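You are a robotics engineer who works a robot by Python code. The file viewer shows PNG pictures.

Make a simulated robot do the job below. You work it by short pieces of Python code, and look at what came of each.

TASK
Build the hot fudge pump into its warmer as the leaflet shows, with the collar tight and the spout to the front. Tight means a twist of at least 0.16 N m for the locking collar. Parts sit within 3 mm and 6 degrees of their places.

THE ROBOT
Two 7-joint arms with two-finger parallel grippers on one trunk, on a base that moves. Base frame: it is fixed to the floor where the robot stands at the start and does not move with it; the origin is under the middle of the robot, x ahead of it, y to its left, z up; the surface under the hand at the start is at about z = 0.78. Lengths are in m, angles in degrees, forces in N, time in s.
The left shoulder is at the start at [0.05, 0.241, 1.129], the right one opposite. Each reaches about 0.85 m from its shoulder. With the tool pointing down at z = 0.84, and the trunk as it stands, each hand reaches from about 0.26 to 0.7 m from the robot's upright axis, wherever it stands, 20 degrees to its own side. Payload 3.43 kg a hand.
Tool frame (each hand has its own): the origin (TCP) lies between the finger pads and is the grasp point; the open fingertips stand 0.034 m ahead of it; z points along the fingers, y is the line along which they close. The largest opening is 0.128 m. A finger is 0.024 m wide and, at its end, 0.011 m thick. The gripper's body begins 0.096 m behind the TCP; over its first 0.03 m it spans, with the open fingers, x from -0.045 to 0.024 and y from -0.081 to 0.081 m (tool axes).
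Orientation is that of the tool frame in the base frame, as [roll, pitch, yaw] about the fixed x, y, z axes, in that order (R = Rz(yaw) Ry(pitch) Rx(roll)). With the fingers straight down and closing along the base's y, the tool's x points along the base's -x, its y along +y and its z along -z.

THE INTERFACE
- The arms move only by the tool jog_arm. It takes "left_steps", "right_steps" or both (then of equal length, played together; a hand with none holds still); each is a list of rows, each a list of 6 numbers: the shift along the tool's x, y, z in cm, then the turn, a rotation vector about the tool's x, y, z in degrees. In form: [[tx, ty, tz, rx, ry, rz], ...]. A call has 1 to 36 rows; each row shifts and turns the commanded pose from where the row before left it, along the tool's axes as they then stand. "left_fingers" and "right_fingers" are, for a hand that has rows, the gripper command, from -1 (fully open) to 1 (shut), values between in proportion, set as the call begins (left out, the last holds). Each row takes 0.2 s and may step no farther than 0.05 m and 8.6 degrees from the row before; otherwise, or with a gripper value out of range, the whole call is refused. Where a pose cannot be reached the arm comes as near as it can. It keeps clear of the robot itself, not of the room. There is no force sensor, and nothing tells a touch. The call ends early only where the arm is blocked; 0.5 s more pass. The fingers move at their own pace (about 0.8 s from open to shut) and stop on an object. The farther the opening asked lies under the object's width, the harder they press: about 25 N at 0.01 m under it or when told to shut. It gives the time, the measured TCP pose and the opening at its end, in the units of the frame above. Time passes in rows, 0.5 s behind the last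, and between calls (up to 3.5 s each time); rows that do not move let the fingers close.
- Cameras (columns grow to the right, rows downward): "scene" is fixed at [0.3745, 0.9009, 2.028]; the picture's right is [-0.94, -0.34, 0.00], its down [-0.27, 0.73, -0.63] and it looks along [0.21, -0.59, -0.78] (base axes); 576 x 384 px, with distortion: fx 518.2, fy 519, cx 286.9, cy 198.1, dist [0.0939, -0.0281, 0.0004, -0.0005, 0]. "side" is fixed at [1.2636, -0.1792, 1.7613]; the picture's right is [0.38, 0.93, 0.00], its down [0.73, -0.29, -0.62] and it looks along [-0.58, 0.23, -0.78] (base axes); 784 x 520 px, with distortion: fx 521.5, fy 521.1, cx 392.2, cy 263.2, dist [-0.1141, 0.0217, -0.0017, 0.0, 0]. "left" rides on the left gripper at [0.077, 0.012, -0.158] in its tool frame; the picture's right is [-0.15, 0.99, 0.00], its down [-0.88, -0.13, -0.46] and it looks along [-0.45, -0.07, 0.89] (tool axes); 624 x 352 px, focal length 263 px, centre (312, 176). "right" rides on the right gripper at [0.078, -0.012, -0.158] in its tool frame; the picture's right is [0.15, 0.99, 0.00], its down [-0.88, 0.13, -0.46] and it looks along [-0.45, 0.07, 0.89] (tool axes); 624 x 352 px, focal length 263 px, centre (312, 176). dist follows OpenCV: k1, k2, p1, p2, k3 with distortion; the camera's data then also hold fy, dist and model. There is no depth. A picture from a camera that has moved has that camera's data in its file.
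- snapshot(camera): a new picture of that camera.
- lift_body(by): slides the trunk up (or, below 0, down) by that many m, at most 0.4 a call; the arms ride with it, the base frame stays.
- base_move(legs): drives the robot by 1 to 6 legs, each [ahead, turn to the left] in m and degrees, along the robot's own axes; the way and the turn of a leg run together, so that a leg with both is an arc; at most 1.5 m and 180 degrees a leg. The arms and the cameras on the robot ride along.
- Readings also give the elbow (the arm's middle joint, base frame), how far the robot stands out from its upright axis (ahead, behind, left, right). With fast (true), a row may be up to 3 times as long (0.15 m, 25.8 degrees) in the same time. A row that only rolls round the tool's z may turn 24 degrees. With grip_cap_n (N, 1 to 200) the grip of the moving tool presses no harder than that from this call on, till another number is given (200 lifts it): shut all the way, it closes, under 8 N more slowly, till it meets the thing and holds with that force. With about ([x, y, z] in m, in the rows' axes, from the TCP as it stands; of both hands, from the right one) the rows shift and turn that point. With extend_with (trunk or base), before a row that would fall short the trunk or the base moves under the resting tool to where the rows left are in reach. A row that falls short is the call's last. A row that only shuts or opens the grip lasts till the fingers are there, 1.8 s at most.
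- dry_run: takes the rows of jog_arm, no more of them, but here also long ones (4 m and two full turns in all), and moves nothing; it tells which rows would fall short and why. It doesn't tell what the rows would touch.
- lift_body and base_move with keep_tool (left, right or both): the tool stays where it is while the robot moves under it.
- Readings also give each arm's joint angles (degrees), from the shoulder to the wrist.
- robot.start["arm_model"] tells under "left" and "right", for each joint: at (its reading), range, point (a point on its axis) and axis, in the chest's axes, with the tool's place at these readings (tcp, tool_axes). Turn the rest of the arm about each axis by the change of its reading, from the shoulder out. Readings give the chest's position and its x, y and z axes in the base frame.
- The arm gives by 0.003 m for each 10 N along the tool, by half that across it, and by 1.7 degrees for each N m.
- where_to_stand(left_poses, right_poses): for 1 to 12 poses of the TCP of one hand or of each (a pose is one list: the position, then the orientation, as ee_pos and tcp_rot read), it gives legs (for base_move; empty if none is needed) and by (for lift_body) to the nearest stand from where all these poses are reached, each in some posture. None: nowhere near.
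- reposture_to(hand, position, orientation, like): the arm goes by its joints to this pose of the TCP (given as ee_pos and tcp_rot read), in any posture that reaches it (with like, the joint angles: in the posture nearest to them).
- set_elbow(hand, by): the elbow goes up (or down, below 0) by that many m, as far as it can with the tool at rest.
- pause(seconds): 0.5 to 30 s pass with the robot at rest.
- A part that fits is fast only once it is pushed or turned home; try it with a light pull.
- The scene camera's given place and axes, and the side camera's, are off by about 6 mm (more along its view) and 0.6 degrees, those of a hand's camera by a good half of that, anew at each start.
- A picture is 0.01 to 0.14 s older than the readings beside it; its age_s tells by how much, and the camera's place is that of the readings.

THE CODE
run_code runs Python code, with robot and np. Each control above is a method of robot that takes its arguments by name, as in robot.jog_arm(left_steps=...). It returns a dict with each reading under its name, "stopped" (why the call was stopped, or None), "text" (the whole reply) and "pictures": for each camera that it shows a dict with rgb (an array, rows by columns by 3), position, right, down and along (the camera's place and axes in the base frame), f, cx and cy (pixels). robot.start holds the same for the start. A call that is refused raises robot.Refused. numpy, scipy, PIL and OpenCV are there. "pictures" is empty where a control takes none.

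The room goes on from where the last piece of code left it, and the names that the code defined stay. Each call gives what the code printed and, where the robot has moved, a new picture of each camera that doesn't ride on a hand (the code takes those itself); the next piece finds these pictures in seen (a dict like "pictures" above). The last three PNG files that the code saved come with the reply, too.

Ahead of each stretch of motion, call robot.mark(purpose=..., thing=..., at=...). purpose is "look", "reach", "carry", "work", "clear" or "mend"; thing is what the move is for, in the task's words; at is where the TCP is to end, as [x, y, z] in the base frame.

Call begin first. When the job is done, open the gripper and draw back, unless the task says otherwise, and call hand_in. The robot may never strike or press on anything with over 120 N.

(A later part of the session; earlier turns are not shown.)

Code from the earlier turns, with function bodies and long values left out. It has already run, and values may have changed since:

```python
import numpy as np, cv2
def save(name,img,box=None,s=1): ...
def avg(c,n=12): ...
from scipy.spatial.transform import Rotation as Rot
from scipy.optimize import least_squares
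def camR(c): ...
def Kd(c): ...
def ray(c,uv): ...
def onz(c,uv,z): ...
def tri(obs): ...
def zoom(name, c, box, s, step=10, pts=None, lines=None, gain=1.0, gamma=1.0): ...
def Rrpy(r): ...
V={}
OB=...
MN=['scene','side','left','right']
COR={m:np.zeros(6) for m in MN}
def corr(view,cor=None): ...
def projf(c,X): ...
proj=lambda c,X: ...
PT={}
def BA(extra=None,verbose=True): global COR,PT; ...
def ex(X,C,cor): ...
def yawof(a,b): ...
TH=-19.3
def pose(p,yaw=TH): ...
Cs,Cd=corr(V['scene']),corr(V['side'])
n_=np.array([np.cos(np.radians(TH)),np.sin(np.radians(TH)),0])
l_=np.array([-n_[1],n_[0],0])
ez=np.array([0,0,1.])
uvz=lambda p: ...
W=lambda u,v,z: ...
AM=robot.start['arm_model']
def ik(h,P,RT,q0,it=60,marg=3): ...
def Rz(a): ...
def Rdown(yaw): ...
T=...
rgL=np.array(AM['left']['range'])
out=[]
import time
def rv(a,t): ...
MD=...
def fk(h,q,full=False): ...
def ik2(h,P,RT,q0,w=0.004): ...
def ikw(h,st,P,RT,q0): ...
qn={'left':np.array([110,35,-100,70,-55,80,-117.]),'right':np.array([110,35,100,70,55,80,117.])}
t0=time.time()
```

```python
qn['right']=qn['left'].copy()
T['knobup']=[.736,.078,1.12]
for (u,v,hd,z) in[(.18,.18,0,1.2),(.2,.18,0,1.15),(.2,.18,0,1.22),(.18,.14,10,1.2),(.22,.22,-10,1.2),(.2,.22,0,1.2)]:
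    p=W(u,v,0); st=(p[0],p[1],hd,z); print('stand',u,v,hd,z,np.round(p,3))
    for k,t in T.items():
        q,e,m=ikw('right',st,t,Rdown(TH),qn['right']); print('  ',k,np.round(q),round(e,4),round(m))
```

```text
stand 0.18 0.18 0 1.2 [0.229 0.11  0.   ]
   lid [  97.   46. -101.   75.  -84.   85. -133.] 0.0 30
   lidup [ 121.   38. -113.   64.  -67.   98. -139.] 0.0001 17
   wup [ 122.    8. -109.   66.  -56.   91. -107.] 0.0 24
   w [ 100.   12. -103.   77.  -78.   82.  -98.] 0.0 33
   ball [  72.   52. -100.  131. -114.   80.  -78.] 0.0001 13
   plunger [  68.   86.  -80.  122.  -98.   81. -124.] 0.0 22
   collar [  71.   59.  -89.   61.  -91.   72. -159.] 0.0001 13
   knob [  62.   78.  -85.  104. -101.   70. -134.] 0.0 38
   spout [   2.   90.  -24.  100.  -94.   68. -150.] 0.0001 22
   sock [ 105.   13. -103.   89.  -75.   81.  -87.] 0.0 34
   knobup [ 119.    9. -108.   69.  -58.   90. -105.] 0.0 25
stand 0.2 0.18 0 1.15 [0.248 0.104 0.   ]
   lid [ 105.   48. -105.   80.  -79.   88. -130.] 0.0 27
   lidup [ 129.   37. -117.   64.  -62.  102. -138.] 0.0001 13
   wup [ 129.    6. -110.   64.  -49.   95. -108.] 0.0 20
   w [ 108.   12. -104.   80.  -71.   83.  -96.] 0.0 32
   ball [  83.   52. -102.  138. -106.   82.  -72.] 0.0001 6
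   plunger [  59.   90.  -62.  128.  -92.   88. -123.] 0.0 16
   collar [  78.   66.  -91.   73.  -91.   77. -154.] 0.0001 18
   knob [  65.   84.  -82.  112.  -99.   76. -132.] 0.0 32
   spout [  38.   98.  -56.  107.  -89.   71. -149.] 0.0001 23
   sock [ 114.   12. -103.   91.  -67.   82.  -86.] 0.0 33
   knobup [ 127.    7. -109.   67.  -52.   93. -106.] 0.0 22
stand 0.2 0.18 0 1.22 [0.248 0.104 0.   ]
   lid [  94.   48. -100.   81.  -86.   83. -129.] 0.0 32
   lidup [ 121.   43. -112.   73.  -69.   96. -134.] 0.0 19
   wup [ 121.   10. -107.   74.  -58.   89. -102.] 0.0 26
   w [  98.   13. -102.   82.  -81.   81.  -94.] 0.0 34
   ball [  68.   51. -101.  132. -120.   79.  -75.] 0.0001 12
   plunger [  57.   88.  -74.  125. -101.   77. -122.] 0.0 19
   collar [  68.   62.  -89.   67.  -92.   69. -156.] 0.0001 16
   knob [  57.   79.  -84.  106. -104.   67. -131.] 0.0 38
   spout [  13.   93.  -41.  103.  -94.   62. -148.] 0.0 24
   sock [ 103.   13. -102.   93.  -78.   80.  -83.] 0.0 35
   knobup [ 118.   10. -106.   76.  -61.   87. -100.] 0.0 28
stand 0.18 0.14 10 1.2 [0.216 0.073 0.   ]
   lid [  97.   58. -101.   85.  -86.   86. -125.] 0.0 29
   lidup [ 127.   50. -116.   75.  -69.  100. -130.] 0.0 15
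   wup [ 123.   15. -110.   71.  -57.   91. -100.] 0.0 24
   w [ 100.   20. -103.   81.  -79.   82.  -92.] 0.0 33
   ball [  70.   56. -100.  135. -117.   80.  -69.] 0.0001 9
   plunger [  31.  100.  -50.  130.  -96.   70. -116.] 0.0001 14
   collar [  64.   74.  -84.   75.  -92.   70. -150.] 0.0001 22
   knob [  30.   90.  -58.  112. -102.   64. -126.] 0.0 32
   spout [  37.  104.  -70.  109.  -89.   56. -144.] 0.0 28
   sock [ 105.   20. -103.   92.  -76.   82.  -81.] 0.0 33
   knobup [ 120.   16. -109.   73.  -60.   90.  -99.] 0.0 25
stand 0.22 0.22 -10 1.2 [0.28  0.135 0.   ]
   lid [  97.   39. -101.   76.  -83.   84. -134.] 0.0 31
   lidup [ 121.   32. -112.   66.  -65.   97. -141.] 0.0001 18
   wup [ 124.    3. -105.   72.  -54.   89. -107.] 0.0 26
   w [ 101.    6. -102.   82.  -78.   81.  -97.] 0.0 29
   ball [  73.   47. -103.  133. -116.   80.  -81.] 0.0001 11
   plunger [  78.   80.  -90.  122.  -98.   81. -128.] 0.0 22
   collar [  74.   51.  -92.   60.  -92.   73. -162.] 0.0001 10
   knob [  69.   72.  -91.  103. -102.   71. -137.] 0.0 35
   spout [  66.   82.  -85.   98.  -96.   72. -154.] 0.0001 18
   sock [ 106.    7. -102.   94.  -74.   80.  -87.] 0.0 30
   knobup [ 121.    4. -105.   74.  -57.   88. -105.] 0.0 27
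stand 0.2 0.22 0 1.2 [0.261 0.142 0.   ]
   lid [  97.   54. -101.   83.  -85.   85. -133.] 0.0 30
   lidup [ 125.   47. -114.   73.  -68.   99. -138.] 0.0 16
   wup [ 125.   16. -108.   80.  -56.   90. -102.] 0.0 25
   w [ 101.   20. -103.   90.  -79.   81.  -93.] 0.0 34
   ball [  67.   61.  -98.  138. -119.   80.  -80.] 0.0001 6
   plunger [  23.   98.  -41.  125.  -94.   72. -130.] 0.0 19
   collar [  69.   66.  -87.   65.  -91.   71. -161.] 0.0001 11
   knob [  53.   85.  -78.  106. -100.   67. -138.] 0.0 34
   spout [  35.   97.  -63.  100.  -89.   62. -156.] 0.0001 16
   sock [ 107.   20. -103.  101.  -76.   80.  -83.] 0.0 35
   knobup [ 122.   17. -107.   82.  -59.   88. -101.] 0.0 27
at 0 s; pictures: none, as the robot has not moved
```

```python
print('leaflet top right', tri([(Cs,np.array([192.5,172.5])),(Cd,np.array([514,315.]))]))
print('leaflet top left', tri([(Cs,np.array([45.5,287.5])),(Cd,np.array([744,305.]))]))
for uv in[(244,259.5),(123.5,378)]: print(onz(Cs,uv,.777),uvz(onz(Cs,uv,.777)))
def drive(legs,x=0,y=0,h=0):
    for d,a in legs:
        for i in range(200):
            h+=a/400; x+=d/200*np.cos(np.radians(h)); y+=d/200*np.sin(np.radians(h)); h+=a/400
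    return np.array([x,y,h])
tgt=np.r_[W(.21,.19,0)[:2],-5]
o=least_squares(lambda z:(drive([[z[0],z[1]],[z[0],z[2]]],-0.0022,0.0005,-.2)-tgt)*[1,1,.01],[.14,45,-50]); print(tgt,o.x)
st=(tgt[0],tgt[1],-5,1.19)
for k,t in T.items():
    q,e,m=ikw('right',st,t,Rdown(TH),qn['right']); print('  ',k,np.round(q),round(e,4),round(m))
```

```text
leaflet top right (array([0.91569094, 0.17251191, 1.03940055]), [array([-1.1,  0.3]), array([-1.6, -0.7])])
leaflet top left (array([1.05662454, 0.56565447, 1.03744551]), [array([ 0.3, -0. ]), array([0.4, 0.1])])
[0.77178391 0.2199459  0.777     ] [0.6557151  0.46267084 0.777     ]
[0.91112596 0.61894176 0.777     ] [0.65535239 0.88529806 0.777     ]
[ 0.26099593  0.10991416 -5.        ] [  0.14724802  47.93919359 -52.73919359]
   lid [  98.   42. -102.   78.  -83.   85. -131.] 0.0 30
   lidup [ 123.   35. -113.   67.  -64.   98. -138.] 0.0 17
   wup [ 124.    3. -107.   68.  -53.   91. -106.] 0.0 24
   w [ 102.    8. -102.   79.  -76.   82.  -96.] 0.0 31
   ball [  75.   47. -103.  134. -114.   81.  -76.] 0.0001 10
   plunger [  76.   83.  -87.  125.  -97.   83. -123.] 0.0 19
   collar [  74.   58.  -91.   67.  -92.   73. -156.] 0.0001 16
   knob [  66.   76.  -88.  107. -102.   72. -133.] 0.0 37
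   spout [  55.   88.  -74.  103.  -96.   72. -150.] 0.0 22
   sock [ 108.    8. -102.   91.  -73.   81.  -86.] 0.0 31
   knobup [ 122.    4. -106.   70.  -56.   89. -104.] 0.0 26
at 0 s; pictures: none, as the robot has not moved
```

```python
robot.mark(purpose='reach',thing='pump lid',at=[0.7816,-0.2156,0.963])
r=robot.lift_body(by=0.06); print(r['text'])
r=robot.base_move(legs=[[0.147,48],[0.147,-52.7]]); print(r['text'])
LAST=r
```

```text
clock: 1.3
left_ee_pos: [0.4417, 0.017, 1.2265]
left_tcp_rot: [-180.0, -0.1, -179.9]
left_opening: 0.1281
left_joint angles: [127.9, 8.4, -94.7, 68.5, -55.0, 104.2, -116.9]
left_elbow: [0.2964, 0.2648, 1.3772]
right_ee_pos: [0.3949, -0.3444, 1.2292]
right_tcp_rot: [180.0, -0.1, 179.9]
right_opening: 0.128
right_joint angles: [-22.5, 128.8, 48.0, 91.4, -52.5, 105.4, -149.7]
right_elbow: [0.1435, -0.4736, 1.371]
trunk travel left (down, up): [-0.36, 0.041]
robot x, y, heading: [-0.0022, 0.0005, -0.2]
stands out: [0.487, 0.28, 0.33, 0.546]
chest position: [-0.0001, -0.0004, 1.1888]
chest axes: [[1.0, 0.0, -0.0002], [0.0, 1.0, 0.0001], [0.0002, -0.0001, 1.0]]
clock: 6.4
left_ee_pos: [0.7042, 0.0818, 1.227]
left_tcp_rot: [-179.9, 0.1, 174.3]
left_opening: 0.1281
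left_joint angles: [127.9, 8.4, -94.5, 68.3, -55.1, 104.4, -116.9]
left_elbow: [0.5843, 0.3427, 1.3768]
right_ee_pos: [0.6232, -0.2731, 1.2299]
right_tcp_rot: [179.9, -0.1, 174.4]
right_opening: 0.128
right_joint angles: [-22.4, 128.8, 48.0, 91.4, -52.4, 105.4, -149.7]
right_elbow: [0.3544, -0.378, 1.3741]
trunk travel left (down, up): [-0.36, 0.041]
robot x, y, heading: [0.2595, 0.1097, -5.6]
stands out: [0.486, 0.28, 0.33, 0.546]
chest position: [0.2631, 0.1076, 1.1892]
chest axes: [[0.9951, -0.0985, 0.0], [0.0985, 0.9951, -0.0002], [0.0, 0.0002, 1.0]]
at 6 s; pictures: scene, side
```

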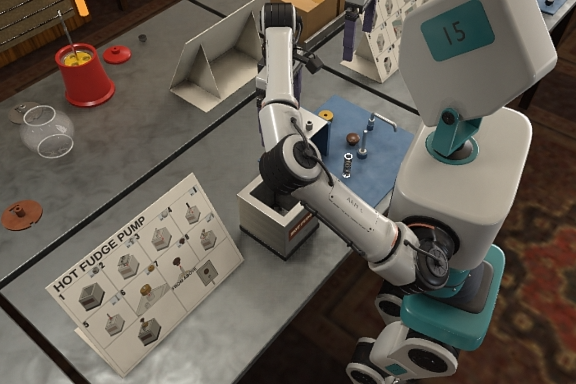

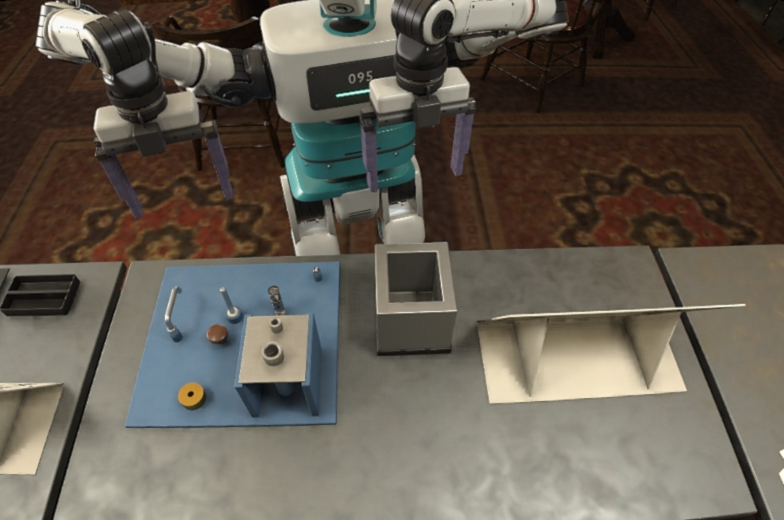

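```python
HIST=[]
def state(n=1):
    r=robot.snapshot(camera='left'); return r
r=robot.snapshot(camera='left'); print(r['text'])
def addview(name,h,n=8):
    L=[robot.snapshot(camera=h) for i in range(n)]
    d=dict(L[0]['pictures'][h]); d['rgb']=np.mean([l['pictures'][h]['rgb'].astype(float) for l in L],0)
    if h in('left','right'):
        rr=L[0] if h+'_ee_pos' in L[0] else LAST
        V[name]=dict(cam=d,mount=h,Rm=Rrpy(rr[h+'_tcp_rot']),p=np.array(rr[h+'_ee_pos']),op=rr[h+'_opening'])
    else: V[name]=dict(cam=d,mount=h,Rm=np.eye(3))
    return corr(V[name])
c=addview('L1','left'); zoom('a.png',c,(0,0,624,352),2,step=0,pts=proj(c,list(PT.values())))
c=addview('R1','right'); zoom('b.png',c,(0,0,624,352),2,step=0,pts=proj(c,list(PT.values())))
for k in['L0','L1','R0','R1']:
    v=V[k]; print(k,np.round(v['Rm'].T@(v['cam']['position']-v['p']),4),np.round(camR(v['cam'])@v['Rm'],4).tolist())
```

```text
taken
L0 [ 0.079   0.0131 -0.1592] [[-0.1447, 0.9894, 0.0013], [-0.8801, -0.1281, -0.4573], [-0.4523, -0.0673, 0.8894]]
L1 [ 0.0774  0.0115 -0.1589] [[-0.1443, 0.9896, 0.0006], [-0.8805, -0.1282, -0.4564], [-0.4515, -0.0664, 0.8898]]
R0 [ 0.077  -0.0116 -0.1588] [[0.1471, 0.9891, -0.0015], [-0.8797, 0.13, -0.4574], [-0.4522, 0.0687, 0.8892]]
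R1 [ 0.0773 -0.0112 -0.1572] [[0.143, 0.9898, -0.0009], [-0.8809, 0.1268, -0.456], [-0.4512, 0.0659, 0.89]]
at 6 s; pictures: a.png, b.png
```

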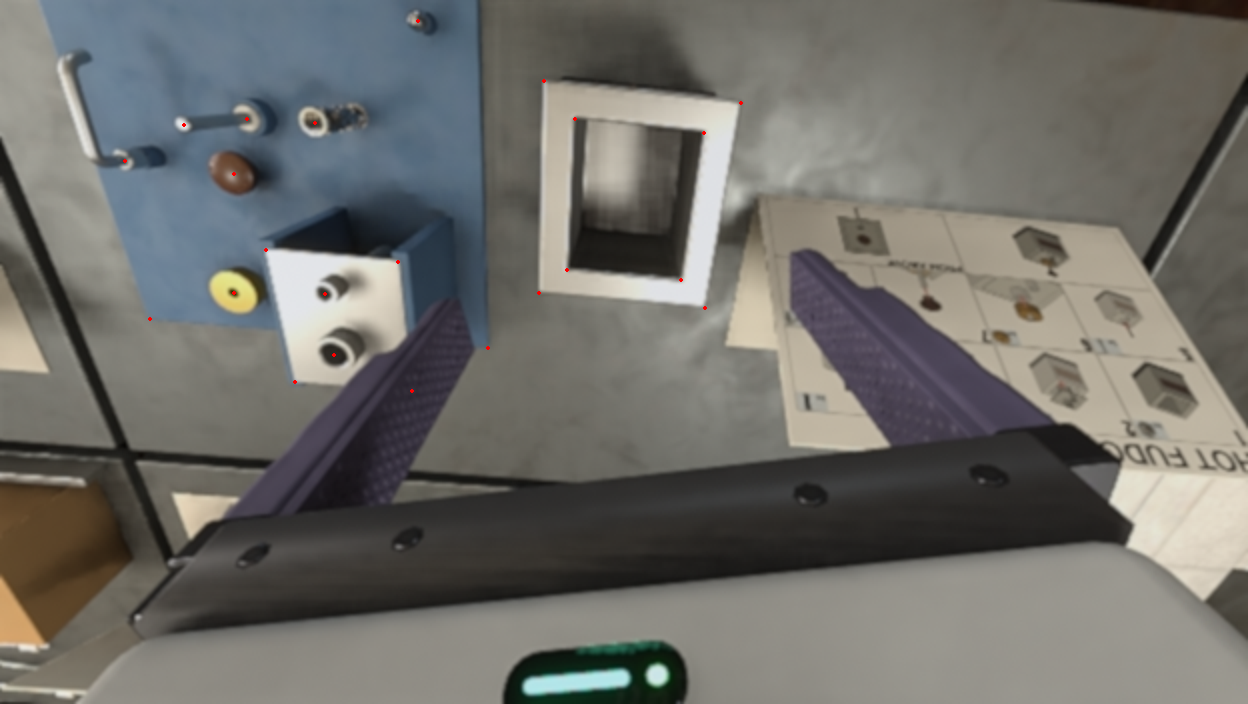

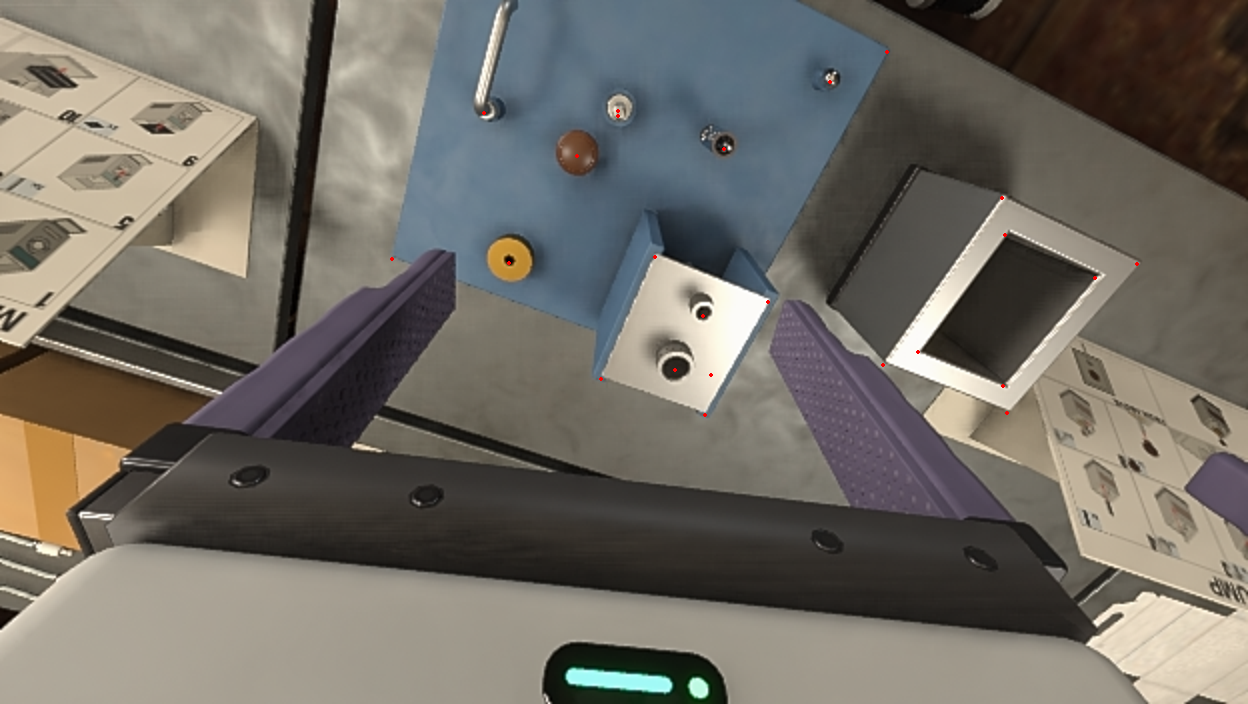

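```python
c=corr(V['R1']); zoom('a.png',c,(230,0,400,145),8); zoom('b.png',c,(285,115,400,215),11); zoom('c.png',c,(400,15,585,215),6)
for k in PT: print(k,np.round(proj(c,PT[k])[0],1),np.round(proj(corr(V['L1']),PT[k])[0],1))
```

```text
matFR [239.4 -78.4] [  5.7 -42.2]
matFL [442.8  25.6] [238.3 -16. ]
matBR [195.3 128.8] [ 74.3 158.8]
matBL [354.8 186.9] [243.5 173.4]
ball [414.3  40.7] [208.4   9.8]
springT [361.5  73.8] [157.   60.9]
rodT [308.4  57.6] [91.7 62.1]
pistonT [308.7  55. ] [123.2  58.8]
collarT [254.  130.9] [116.6 146. ]
knob [287.9  77.3] [116.7  86.3]
neckT [336.9 184.4] [166.7 176.9]
sockT [351.1 157.4] [162.  146.6]
lidFR [326.8 127.9] [132.4 124.4]
lidFL [383.7 150.4] [198.6 130.3]
lidBL [352.  206.9] [205.4 194.9]
lidBR [299.8 189.1] [146.9 190.5]
wFR [500.3  98.5] [271.6  40. ]
wFL [568.1 131.5] [369.8  51. ]
wBL [503.  206.1] [351.8 153.3]
wBR [440.9 181.8] [269.  145.9]
iFR [502.2 117. ] [287.   58.8]
iFL [547.  138.6] [351.4  66.2]
iBL [501.2 192.7] [340.2 139.5]
iBR [458.6 175.6] [282.9 134.3]
spoutNut [241.5  56.1] [61.8 80.2]
at 6 s; pictures: a.png, b.png, c.png
```

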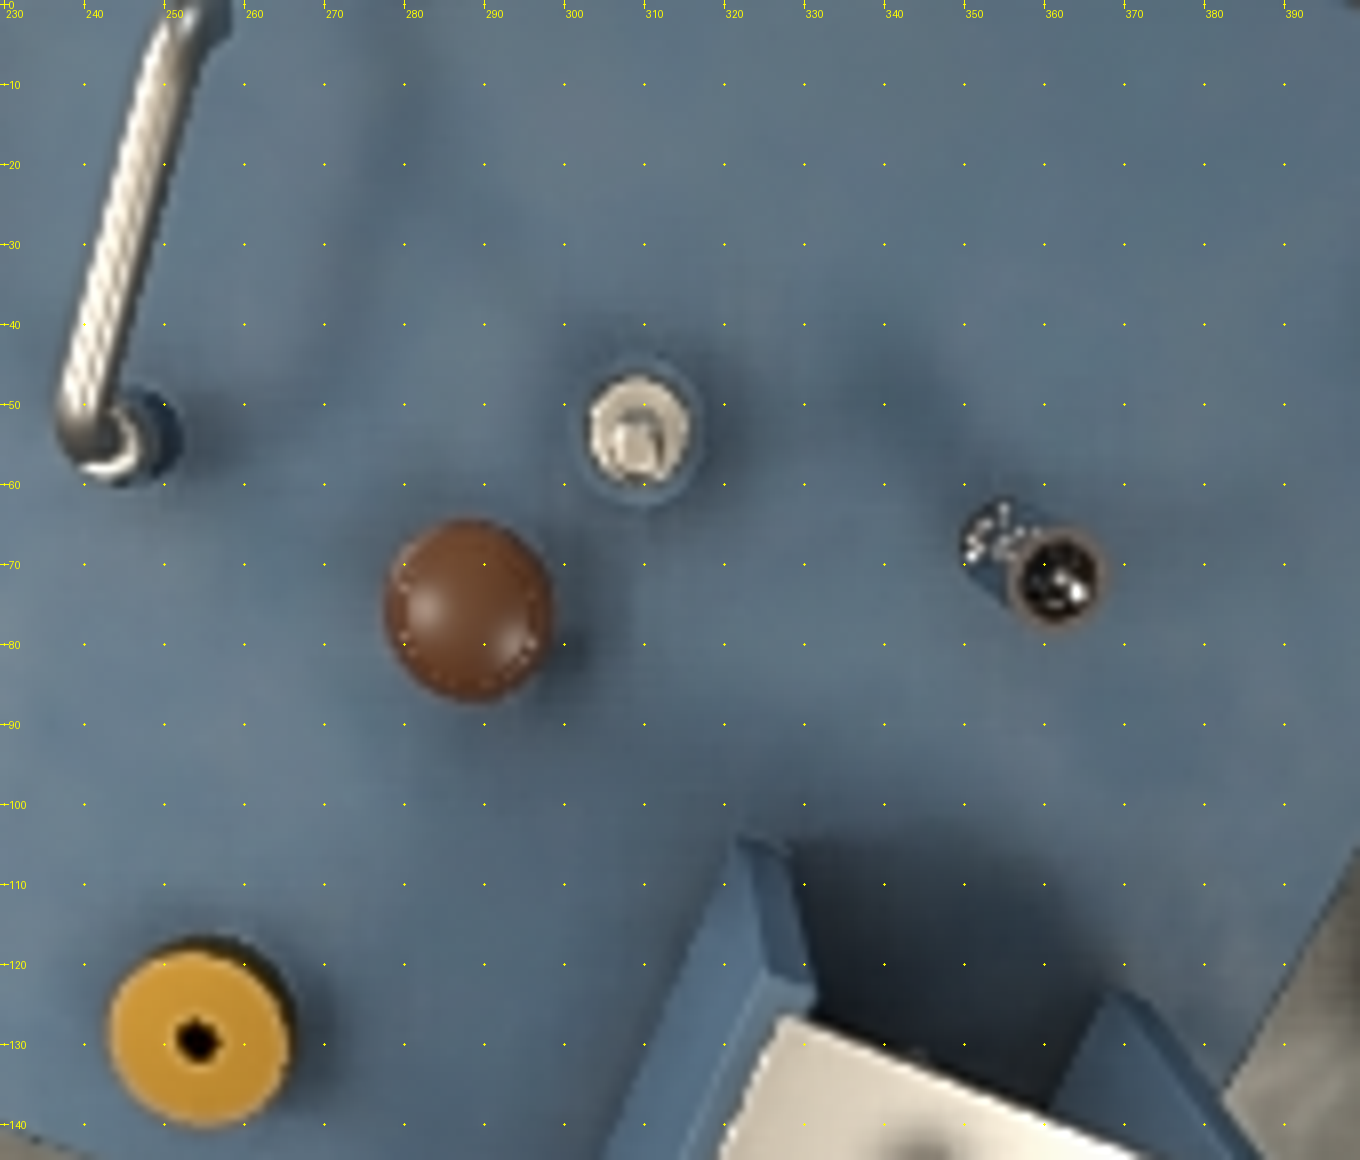

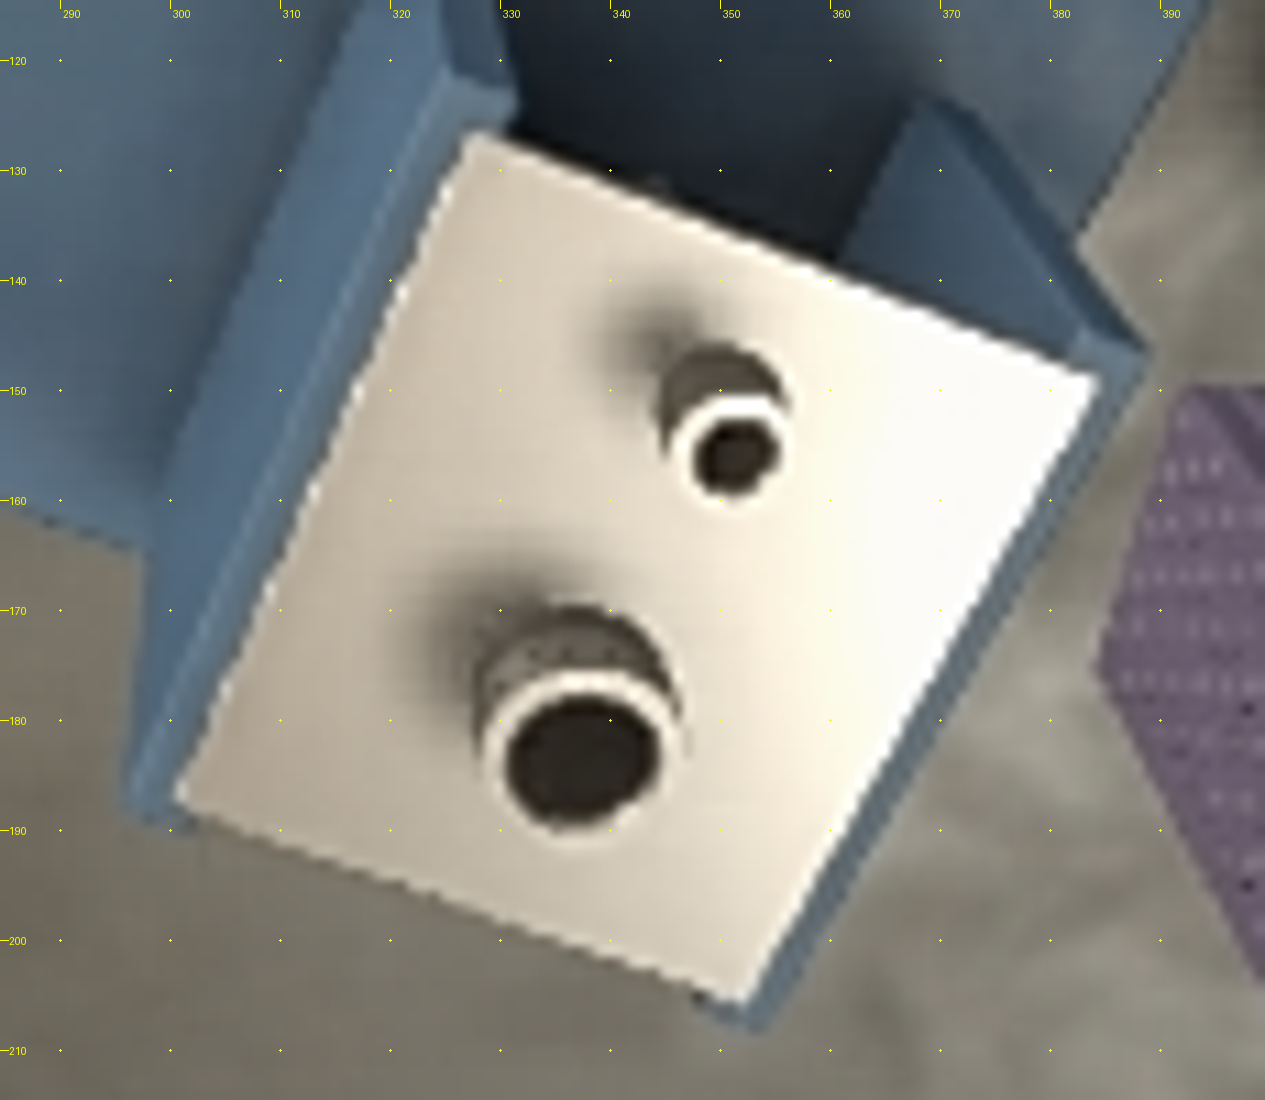

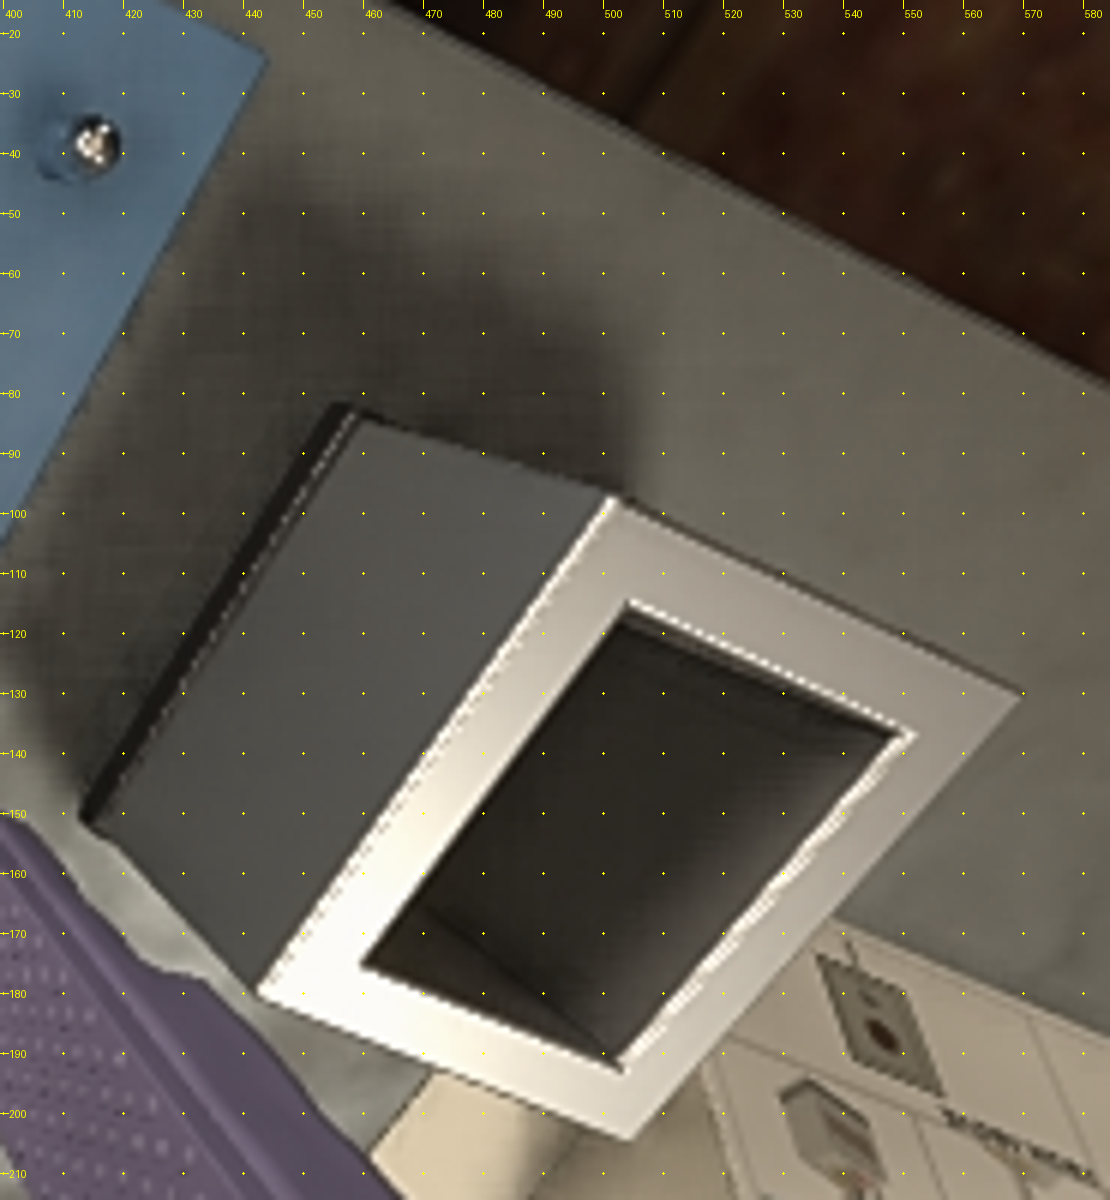

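```python
c=corr(V['L1']); zoom('a.png',c,(20,0,255,200),6); zoom('b.png',c,(255,30,385,165),9)
im=np.rot90(c['rgb'][90:240,370:624],2); save('c.png',im,None,6)
```

```text
at 6 s; pictures: a.png, b.png, c.png
```

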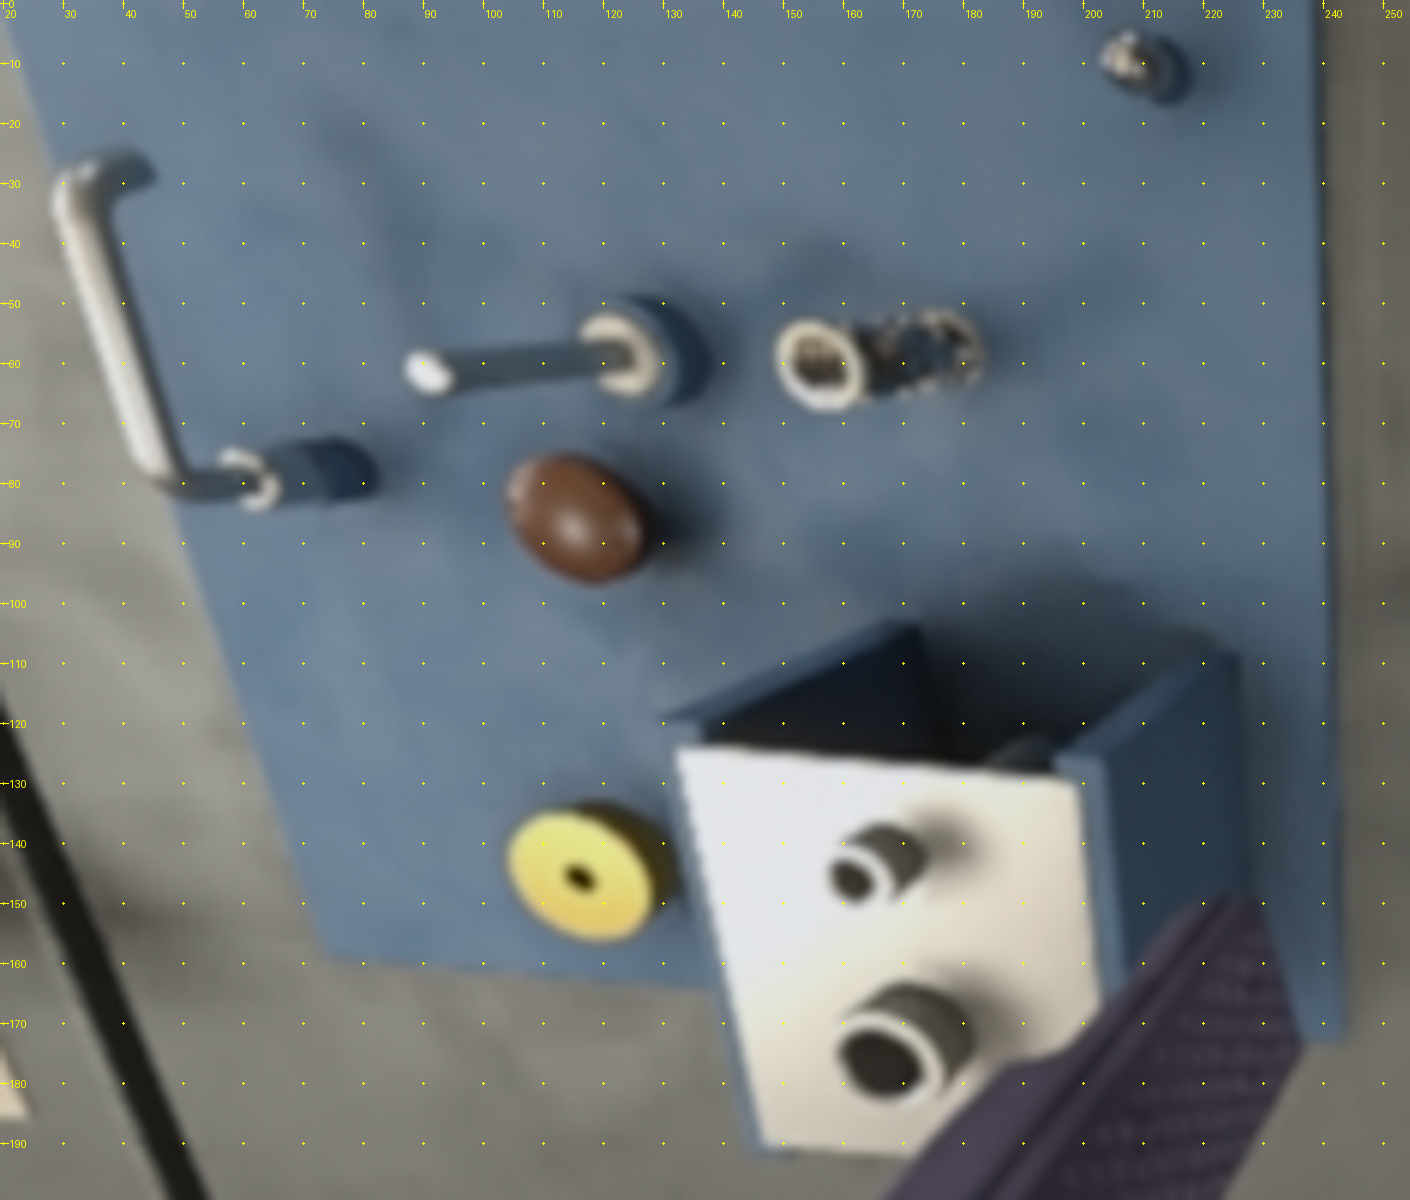

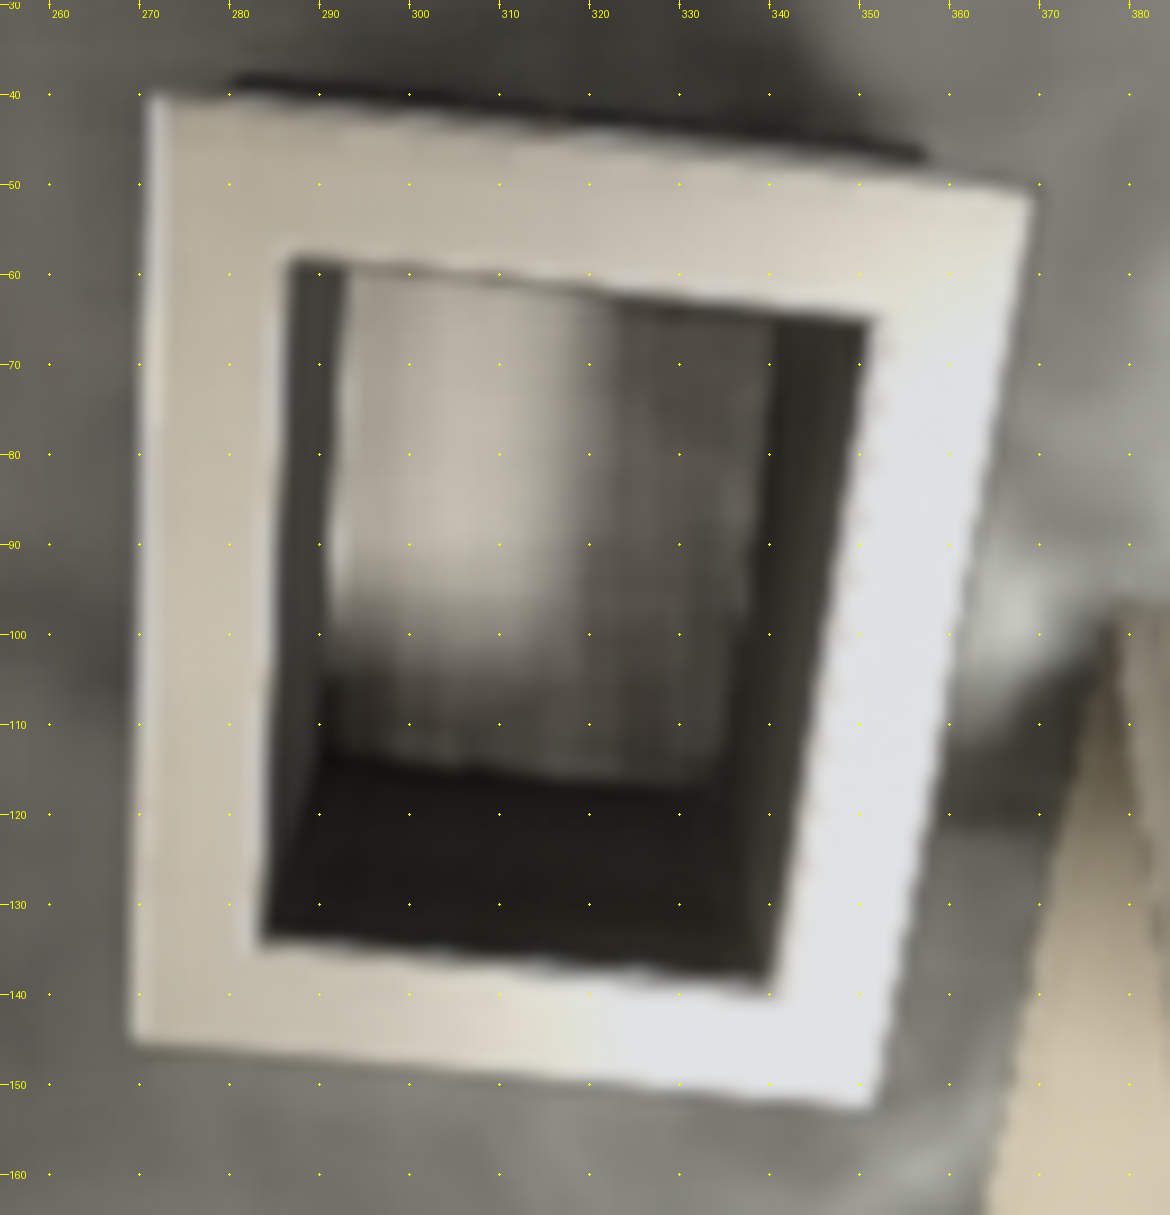

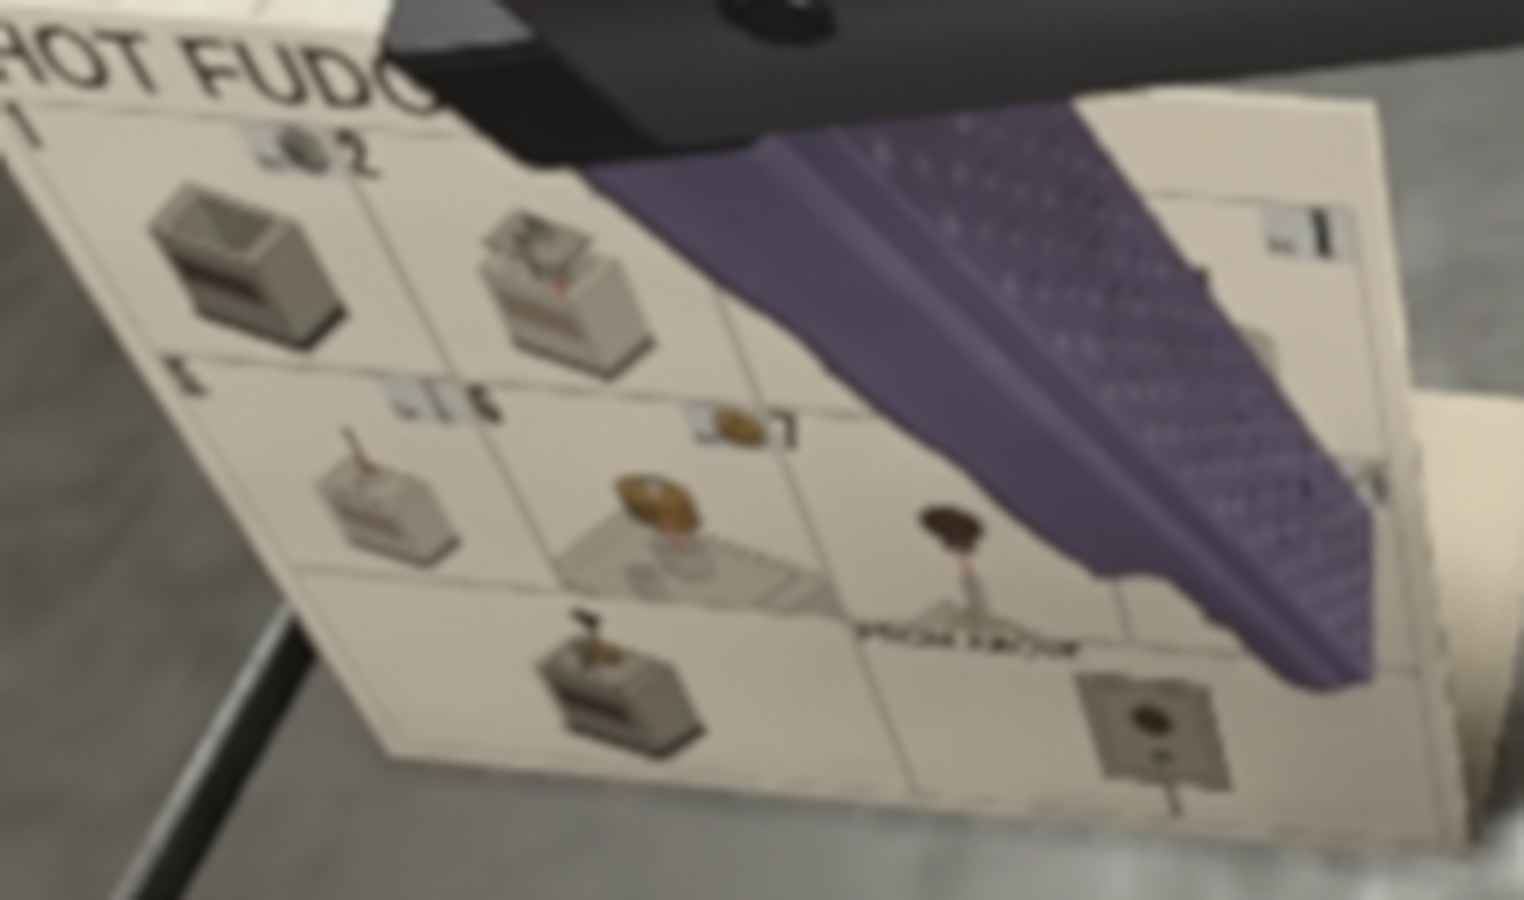

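```python
def addobs(v,d):
    for k,uv in d.items(): OB.setdefault(k,{})[v]=uv
addobs('R1',{'ball':(415.2,38.5),'matFL':(444.2,24),'springT':(361.7,72),'rodT':(309,55.8),'pistonT':(309.3,53.2),'collarT':(254.2,129.5),'knob':(288.1,75.8),'neckT':(337.4,183.6),'sockT':(351.3,156),'lidFR':(327.6,126.3),'lidFL':(384.6,149),'lidBL':(352.3,206),'lidBR':(300.2,187.6),'wFR':(501.3,96.8),'wFL':(569.7,130.5),'wBL':(504.2,204.8),'wBR':(442,180.2),'iFR':(503.6,115.7),'iFL':(549.5,136.8),'iBL':(503,192.6),'iBR':(459.4,175.5)})
addobs('L1',{'ball':(207.8,9.8),'matBR':(73.6,159),'matBL':(243.5,173),'springT':(156.2,60.3),'rodT':(91,61.6),'pistonT':(122.4,58.6),'collarT':(116.2,145.7),'knob':(115.8,85.8),'neckT':(166.5,176.7),'sockT':(161.5,146.3),'lidFR':(132,123.8),'lidFL':(199,129.7),'lidBR':(146.5,190.5),'wFR':(271,39.8),'wFL':(369.6,50.7),'wBL':(351.6,152.7),'wBR':(268.8,145.4),'iFR':(286.5,57.7),'iFL':(352,65),'iBL':(340.4,139.8),'iBR':(283,134.3),'spoutNut':(61,79.5)})
DV={}
def corr(view,cor=None,dv=None):
    cor=COR if cor is None else cor
    c=dict(view['cam']); x=cor[view['mount']].copy(); Rm=view['Rm']
    x=x+(view.get('dv',0) if dv is None else dv)
    dR=Rot.from_rotvec(Rm@x[3:]).as_matrix()
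    c['position']=np.array(c['position'])+Rm@x[:3]
    for k in('right','down','along'): c[k]=dR@np.array(c[k])
    return c
SV=(0.0005,0.07)
def BA(extra=None,verbose=True):
    global COR,PT
    names=[n for n in OB]; hv=[v for v in V if V[v]['mount'] in('left','right') and any(v in OB[n] for n in names)]
    X0=[PT[n] if n in PT else tri([(corr(V[v]),np.array(uv)) for v,uv in OB[n].items()])[0] for n in names]
    k0=24+6*len(hv)
    x0=np.concatenate([np.concatenate([COR[m] for m in MN]),np.zeros(6*len(hv)),np.ravel(X0)])
    byv={v:([i for i,n in enumerate(names) if v in OB[n]],np.array([OB[n][v] for n in names if v in OB[n]])) for v in V}
    byv={v:b for v,b in byv.items() if len(b[0])}
    def res(x):
        cor={m:x[6*i:6*i+6] for i,m in enumerate(MN)}; dv={v:x[24+6*i:30+6*i] for i,v in enumerate(hv)}
        C={v:corr(V[v],cor,dv.get(v,0)) for v in byv}; X=x[k0:].reshape(-1,3); r=[]
        for m in MN:
            s=(0.005,np.radians(.45)) if m in('scene','side') else (0.0025,np.radians(.3))
            r+=list(cor[m][:3]/s[0])+list(cor[m][3:]/s[1])
        for v in hv: r+=list(dv[v][:3]/SV[0])+list(dv[v][3:]/np.radians(SV[1]))
        for v,(ii,uv) in byv.items(): r+=list(((projf(C[v],X[ii])-uv)/0.35).ravel())
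        if extra: r+=list(extra(dict(zip(names,X)),C,cor))
        return np.array(r)
    o=least_squares(res,x0,x_scale=0.003,loss='soft_l1',f_scale=2,max_nfev=30)
    COR={m:o.x[6*i:6*i+6] for i,m in enumerate(MN)}; PT.update(dict(zip(names,o.x[k0:].reshape(-1,3))))
    for i,v in enumerate(hv): V[v]['dv']=o.x[24+6*i:30+6*i]
    for m in MN: print(m,np.round(COR[m][:3]*1000,1),np.round(np.degrees(COR[m][3:]),2))
    for v in hv: print(v,np.round(V[v]['dv'][:3]*1000,1),np.round(np.degrees(V[v]['dv'][3:]),2))
    if verbose:
        for n in names: print(n,np.round(PT[n],4),'maxres',round(max(np.abs(projf(corr(V[v]),PT[n])[0]-uv).max() for v,uv in OB[n].items()),1))
    return o
o=BA(ex)
# nominal hand-camera in the tool frame
def toolcam(h,cor=None):
    vs=[v for v in V.values() if v['mount']==h]
    pos=np.mean([v['Rm'].T@(v['cam']['position']-v['p']) for v in vs],0); Rc=Rot.from_matrix([camR(v['cam'])@v['Rm'] for v in vs]).mean().as_matrix()
    c=dict(vs[-1]['cam']); c.update(position=pos,right=Rc[0],down=Rc[1],along=Rc[2])
    return corr(dict(cam=c,mount=h,Rm=np.eye(3)),cor)
tc=toolcam('right')
ln=[proj(tc,[[.012,s*.064,-.05],[.012,s*.064,.034],[-.012,s*.064,.034],[-.012,s*.064,-.05]]) for s in(1,-1)]
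zoom('a.png',tc,(160,110,460,260),5,lines=ln,gamma=.7)
```

```text
scene [ 2.5 -3.6  0.1] [ 0.47 -0.42  0.49]
side [-0.4 -1.6 -1.6] [ 0.04 -0.43  0.31]
left [-0.7 -0.1 -0.3] [-0.16  0.16 -0.12]
right [ 1.1  2.2 -0. ] [-0.06 -0.02 -0.12]
L0 [-0.   0.  -0.1] [ 0.02  0.   -0.01]
R0 [ 0.4  0.1 -0. ] [-0.03  0.06 -0.01]
L1 [ 0.  -0.   0.1] [-0.03  0.01  0.  ]
R1 [-0.3  0.   0. ] [ 0.02 -0.06  0.  ]
matFR [ 0.3636 -0.4064  0.7804] maxres 0.4
matFL [ 0.5014 -0.0104  0.7802] maxres 0.4
matBR [ 0.7394 -0.5388  0.7804] maxres 0.4
matBL [ 0.879  -0.1418  0.7803] maxres 0.1
ball [ 0.5313 -0.073   0.8116] maxres 0.4
springT [ 0.591  -0.1786  0.868 ] maxres 0.3
rodT [ 0.5673 -0.2773  0.89  ] maxres 0.2
pistonT [ 0.5668 -0.2774  0.804 ] maxres 0.3
collarT [ 0.73   -0.3954  0.8051] maxres 0.2
knob [ 0.6109 -0.3191  0.8061] maxres 0.2
neckT [ 0.781  -0.2141  0.952 ] maxres 0.2
sockT [ 0.7245 -0.1939  0.9512] maxres 0.2
lidFR [ 0.6786 -0.2392  0.9285] maxres 0.3
lidFL [ 0.7169 -0.1295  0.9284] maxres 0.4
lidBL [ 0.8453 -0.1747  0.9286] maxres 0.1
lidBR [ 0.8073 -0.2845  0.9285] maxres 0.3
wFR [0.6118 0.0426 0.9425] maxres 0.4
wFL [0.662  0.1833 0.9428] maxres 0.7
wBL [0.8202 0.128  0.9426] maxres 0.3
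wBR [ 0.7707 -0.013   0.9425] maxres 0.4
iFR [0.6416 0.0579 0.9425] maxres 0.5
iFL [0.6755 0.1536 0.9425] maxres 0.7
iBL [0.7905 0.1131 0.943 ] maxres 0.5
iBR [0.7571 0.0172 0.9427] maxres 0.5
spoutNut [ 0.574  -0.4084  0.8223] maxres 0.3
at 6 s; pictures: a.png
```

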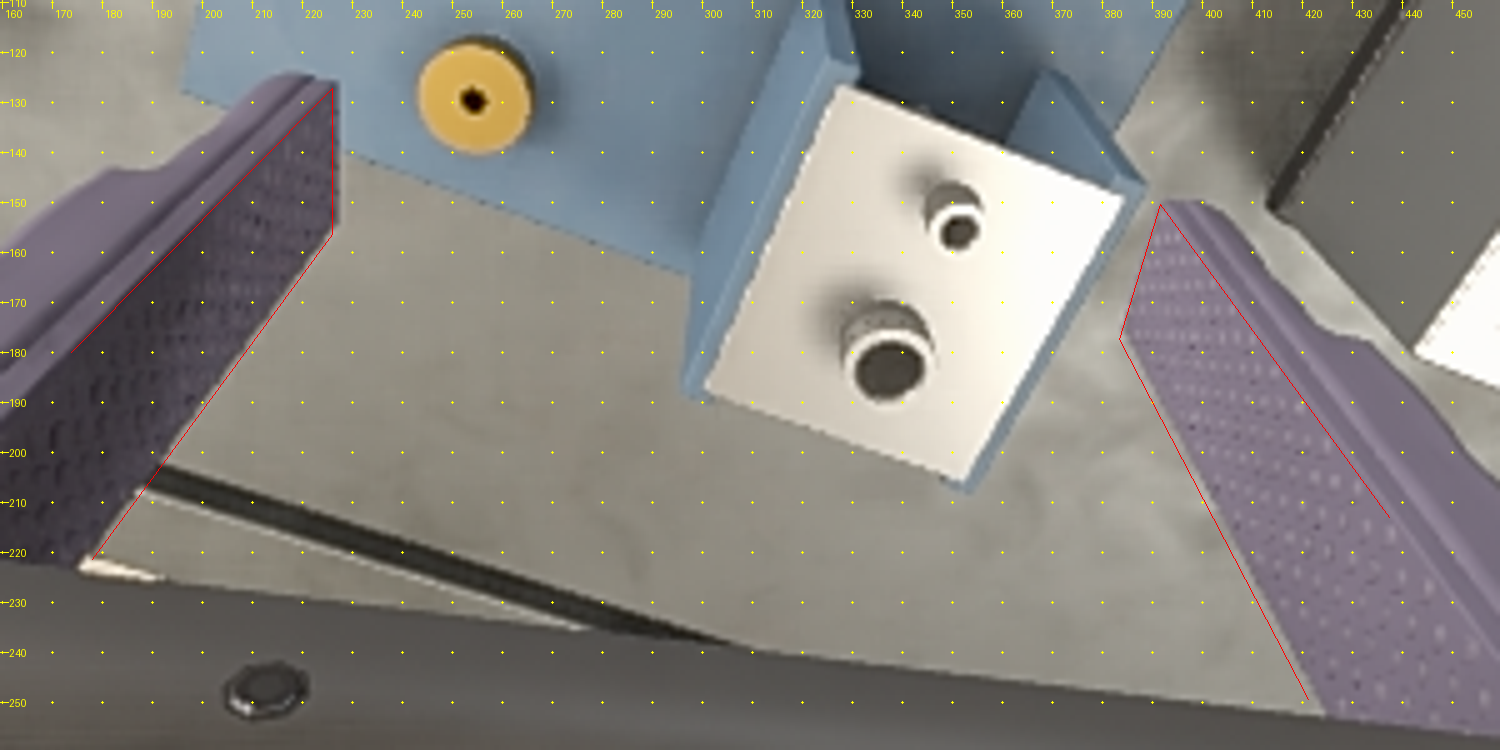

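```python
from scipy.spatial.transform import Slerp
def rpy(R): return Rot.from_matrix(R).as_euler('xyz',degrees=True).tolist()
CMD={h:(np.array(LAST[h+'_ee_pos']),Rrpy(LAST[h+'_tcp_rot'])) for h in('left','right')}
def rows_from(poses,start):
    p,R=start; rows=[]
    for P,Q in poses:
        rows.append(list(R.T@(P-p)*100)+list(Rot.from_matrix(R.T@Q).as_rotvec(degrees=True))); p,R=P,Q
    return [[float(x) for x in r] for r in rows]
def path(start,wps,v=0.035,w=7.0,blend=0.03,ease=True,n=None):
    # wps: list of (P,R); rounded corners, eased ends
    Ps=[start[0]]+[np.array(p,float) for p,_ in wps]; Rs=[start[1]]+[R for _,R in wps]
    seg=[max(np.linalg.norm(Ps[i+1]-Ps[i])/v,np.degrees(Rot.from_matrix(Rs[i].T@Rs[i+1]).magnitude())/w,1e-3) for i in range(len(wps))]
    s=np.r_[0,np.cumsum(seg)]; sl=Slerp(s,Rot.from_matrix(Rs)); Pa=np.array(Ps)
    def at(t):
        lin=lambda t:np.array([np.interp(t,s,Pa[:,k]) for k in range(3)])
        for i in range(1,len(s)-1):
            b=min(blend/v,seg[i-1]/2,seg[i]/2)
            if abs(t-s[i])<b:
                a=(t-s[i]+b)/(2*b); return (1-a)**2*lin(s[i]-b)+2*a*(1-a)*Pa[i]+a*a*lin(s[i]+b)
        return lin(t)
    N=n or int(np.ceil(s[-1]+(1.6 if ease and s[-1]>1 else 0)))
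    wt=np.ones(N)
    if ease and N>=4: wt[0]=.5; wt[-1]=.3; wt[-2]=.7
    ts=np.minimum(np.cumsum(wt)/wt.sum()*s[-1],s[-1])
    return [(at(t),sl(t).as_matrix()) for t in ts]
zt=0.58*n_-0.69*l_-0.42*ez; zt/=np.linalg.norm(zt); xt=np.cross(ez,zt); xt/=np.linalg.norm(xt)
if xt@n_>0: xt=-xt
RO=np.column_stack([xt,np.cross(zt,xt),zt]); PO=W(.55,.505,1.085)
pl=path(CMD['left'],[(PO,RO)])
print(robot.dry_run(left_steps=rows_from(pl,CMD['left']))['text'])
st=(.2631,.1076,-5.65,1.1892)
print(ikw('left',st,PO,RO,np.array(LAST['left_joint angles'])))
pr=path(CMD['right'],[(np.array([.781,-.214,1.04]),Rdown(TH))])
print(robot.dry_run(right_steps=rows_from(pr,CMD['right']))['text'])
q1,e,m=ikw('right',st,[.781,-.214,1.05],Rdown(TH),qn['right']); q0=np.array(LAST['right_joint angles']); print(q1)
for a in np.linspace(0,1,11):
    p,R,pts,_=fk('right',q0+a*(q1-q0),True); f=lambda p:np.round(Rz(st[2])@p+[st[0],st[1],st[3]],3); print(f(p),np.round(R[:,2],2),f(pts[3]))
```

```text
every row is in reach
(array([  98.70795942,   96.1257017 ,  -99.06450587,  125.88028684,
        -41.15410845,   41.24405519, -147.46972302]), np.float64(6.003368917863264e-05), np.float64(18.119713160999865))
every row is in reach
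[ 111.39986903   38.90844251 -107.38789294   75.37548071  -73.15875269
   90.79670376 -132.30023301]
[ 0.623 -0.272  1.23 ] [-0.  0. -1.] [ 0.357 -0.377  1.374]
[ 0.601 -0.349  1.222] [ 0.07  0.1  -0.99] [ 0.305 -0.404  1.348]
[ 0.582 -0.402  1.19 ] [ 0.12  0.21 -0.97] [ 0.271 -0.425  1.306]
[ 0.576 -0.426  1.142] [ 0.15  0.34 -0.93] [ 0.259 -0.439  1.256]
[ 0.591 -0.421  1.09 ] [ 0.15  0.45 -0.88] [ 0.27  -0.447  1.208]
[ 0.622 -0.389  1.046] [ 0.1   0.54 -0.84] [ 0.301 -0.447  1.171]
[ 0.66  -0.341  1.017] [ 0.03  0.57 -0.82] [ 0.347 -0.44   1.151]
[ 0.697 -0.287  1.005] [-0.05  0.54 -0.84] [ 0.399 -0.425  1.153]
[ 0.729 -0.241  1.007] [-0.09  0.43 -0.9 ] [ 0.449 -0.403  1.177]
[ 0.756 -0.215  1.02 ] [-0.08  0.24 -0.97] [ 0.487 -0.375  1.22 ]
[ 0.781 -0.214  1.05 ] [ 0.  0. -1.] [ 0.508 -0.34   1.276]
at 6 s; pictures: scene, side
```

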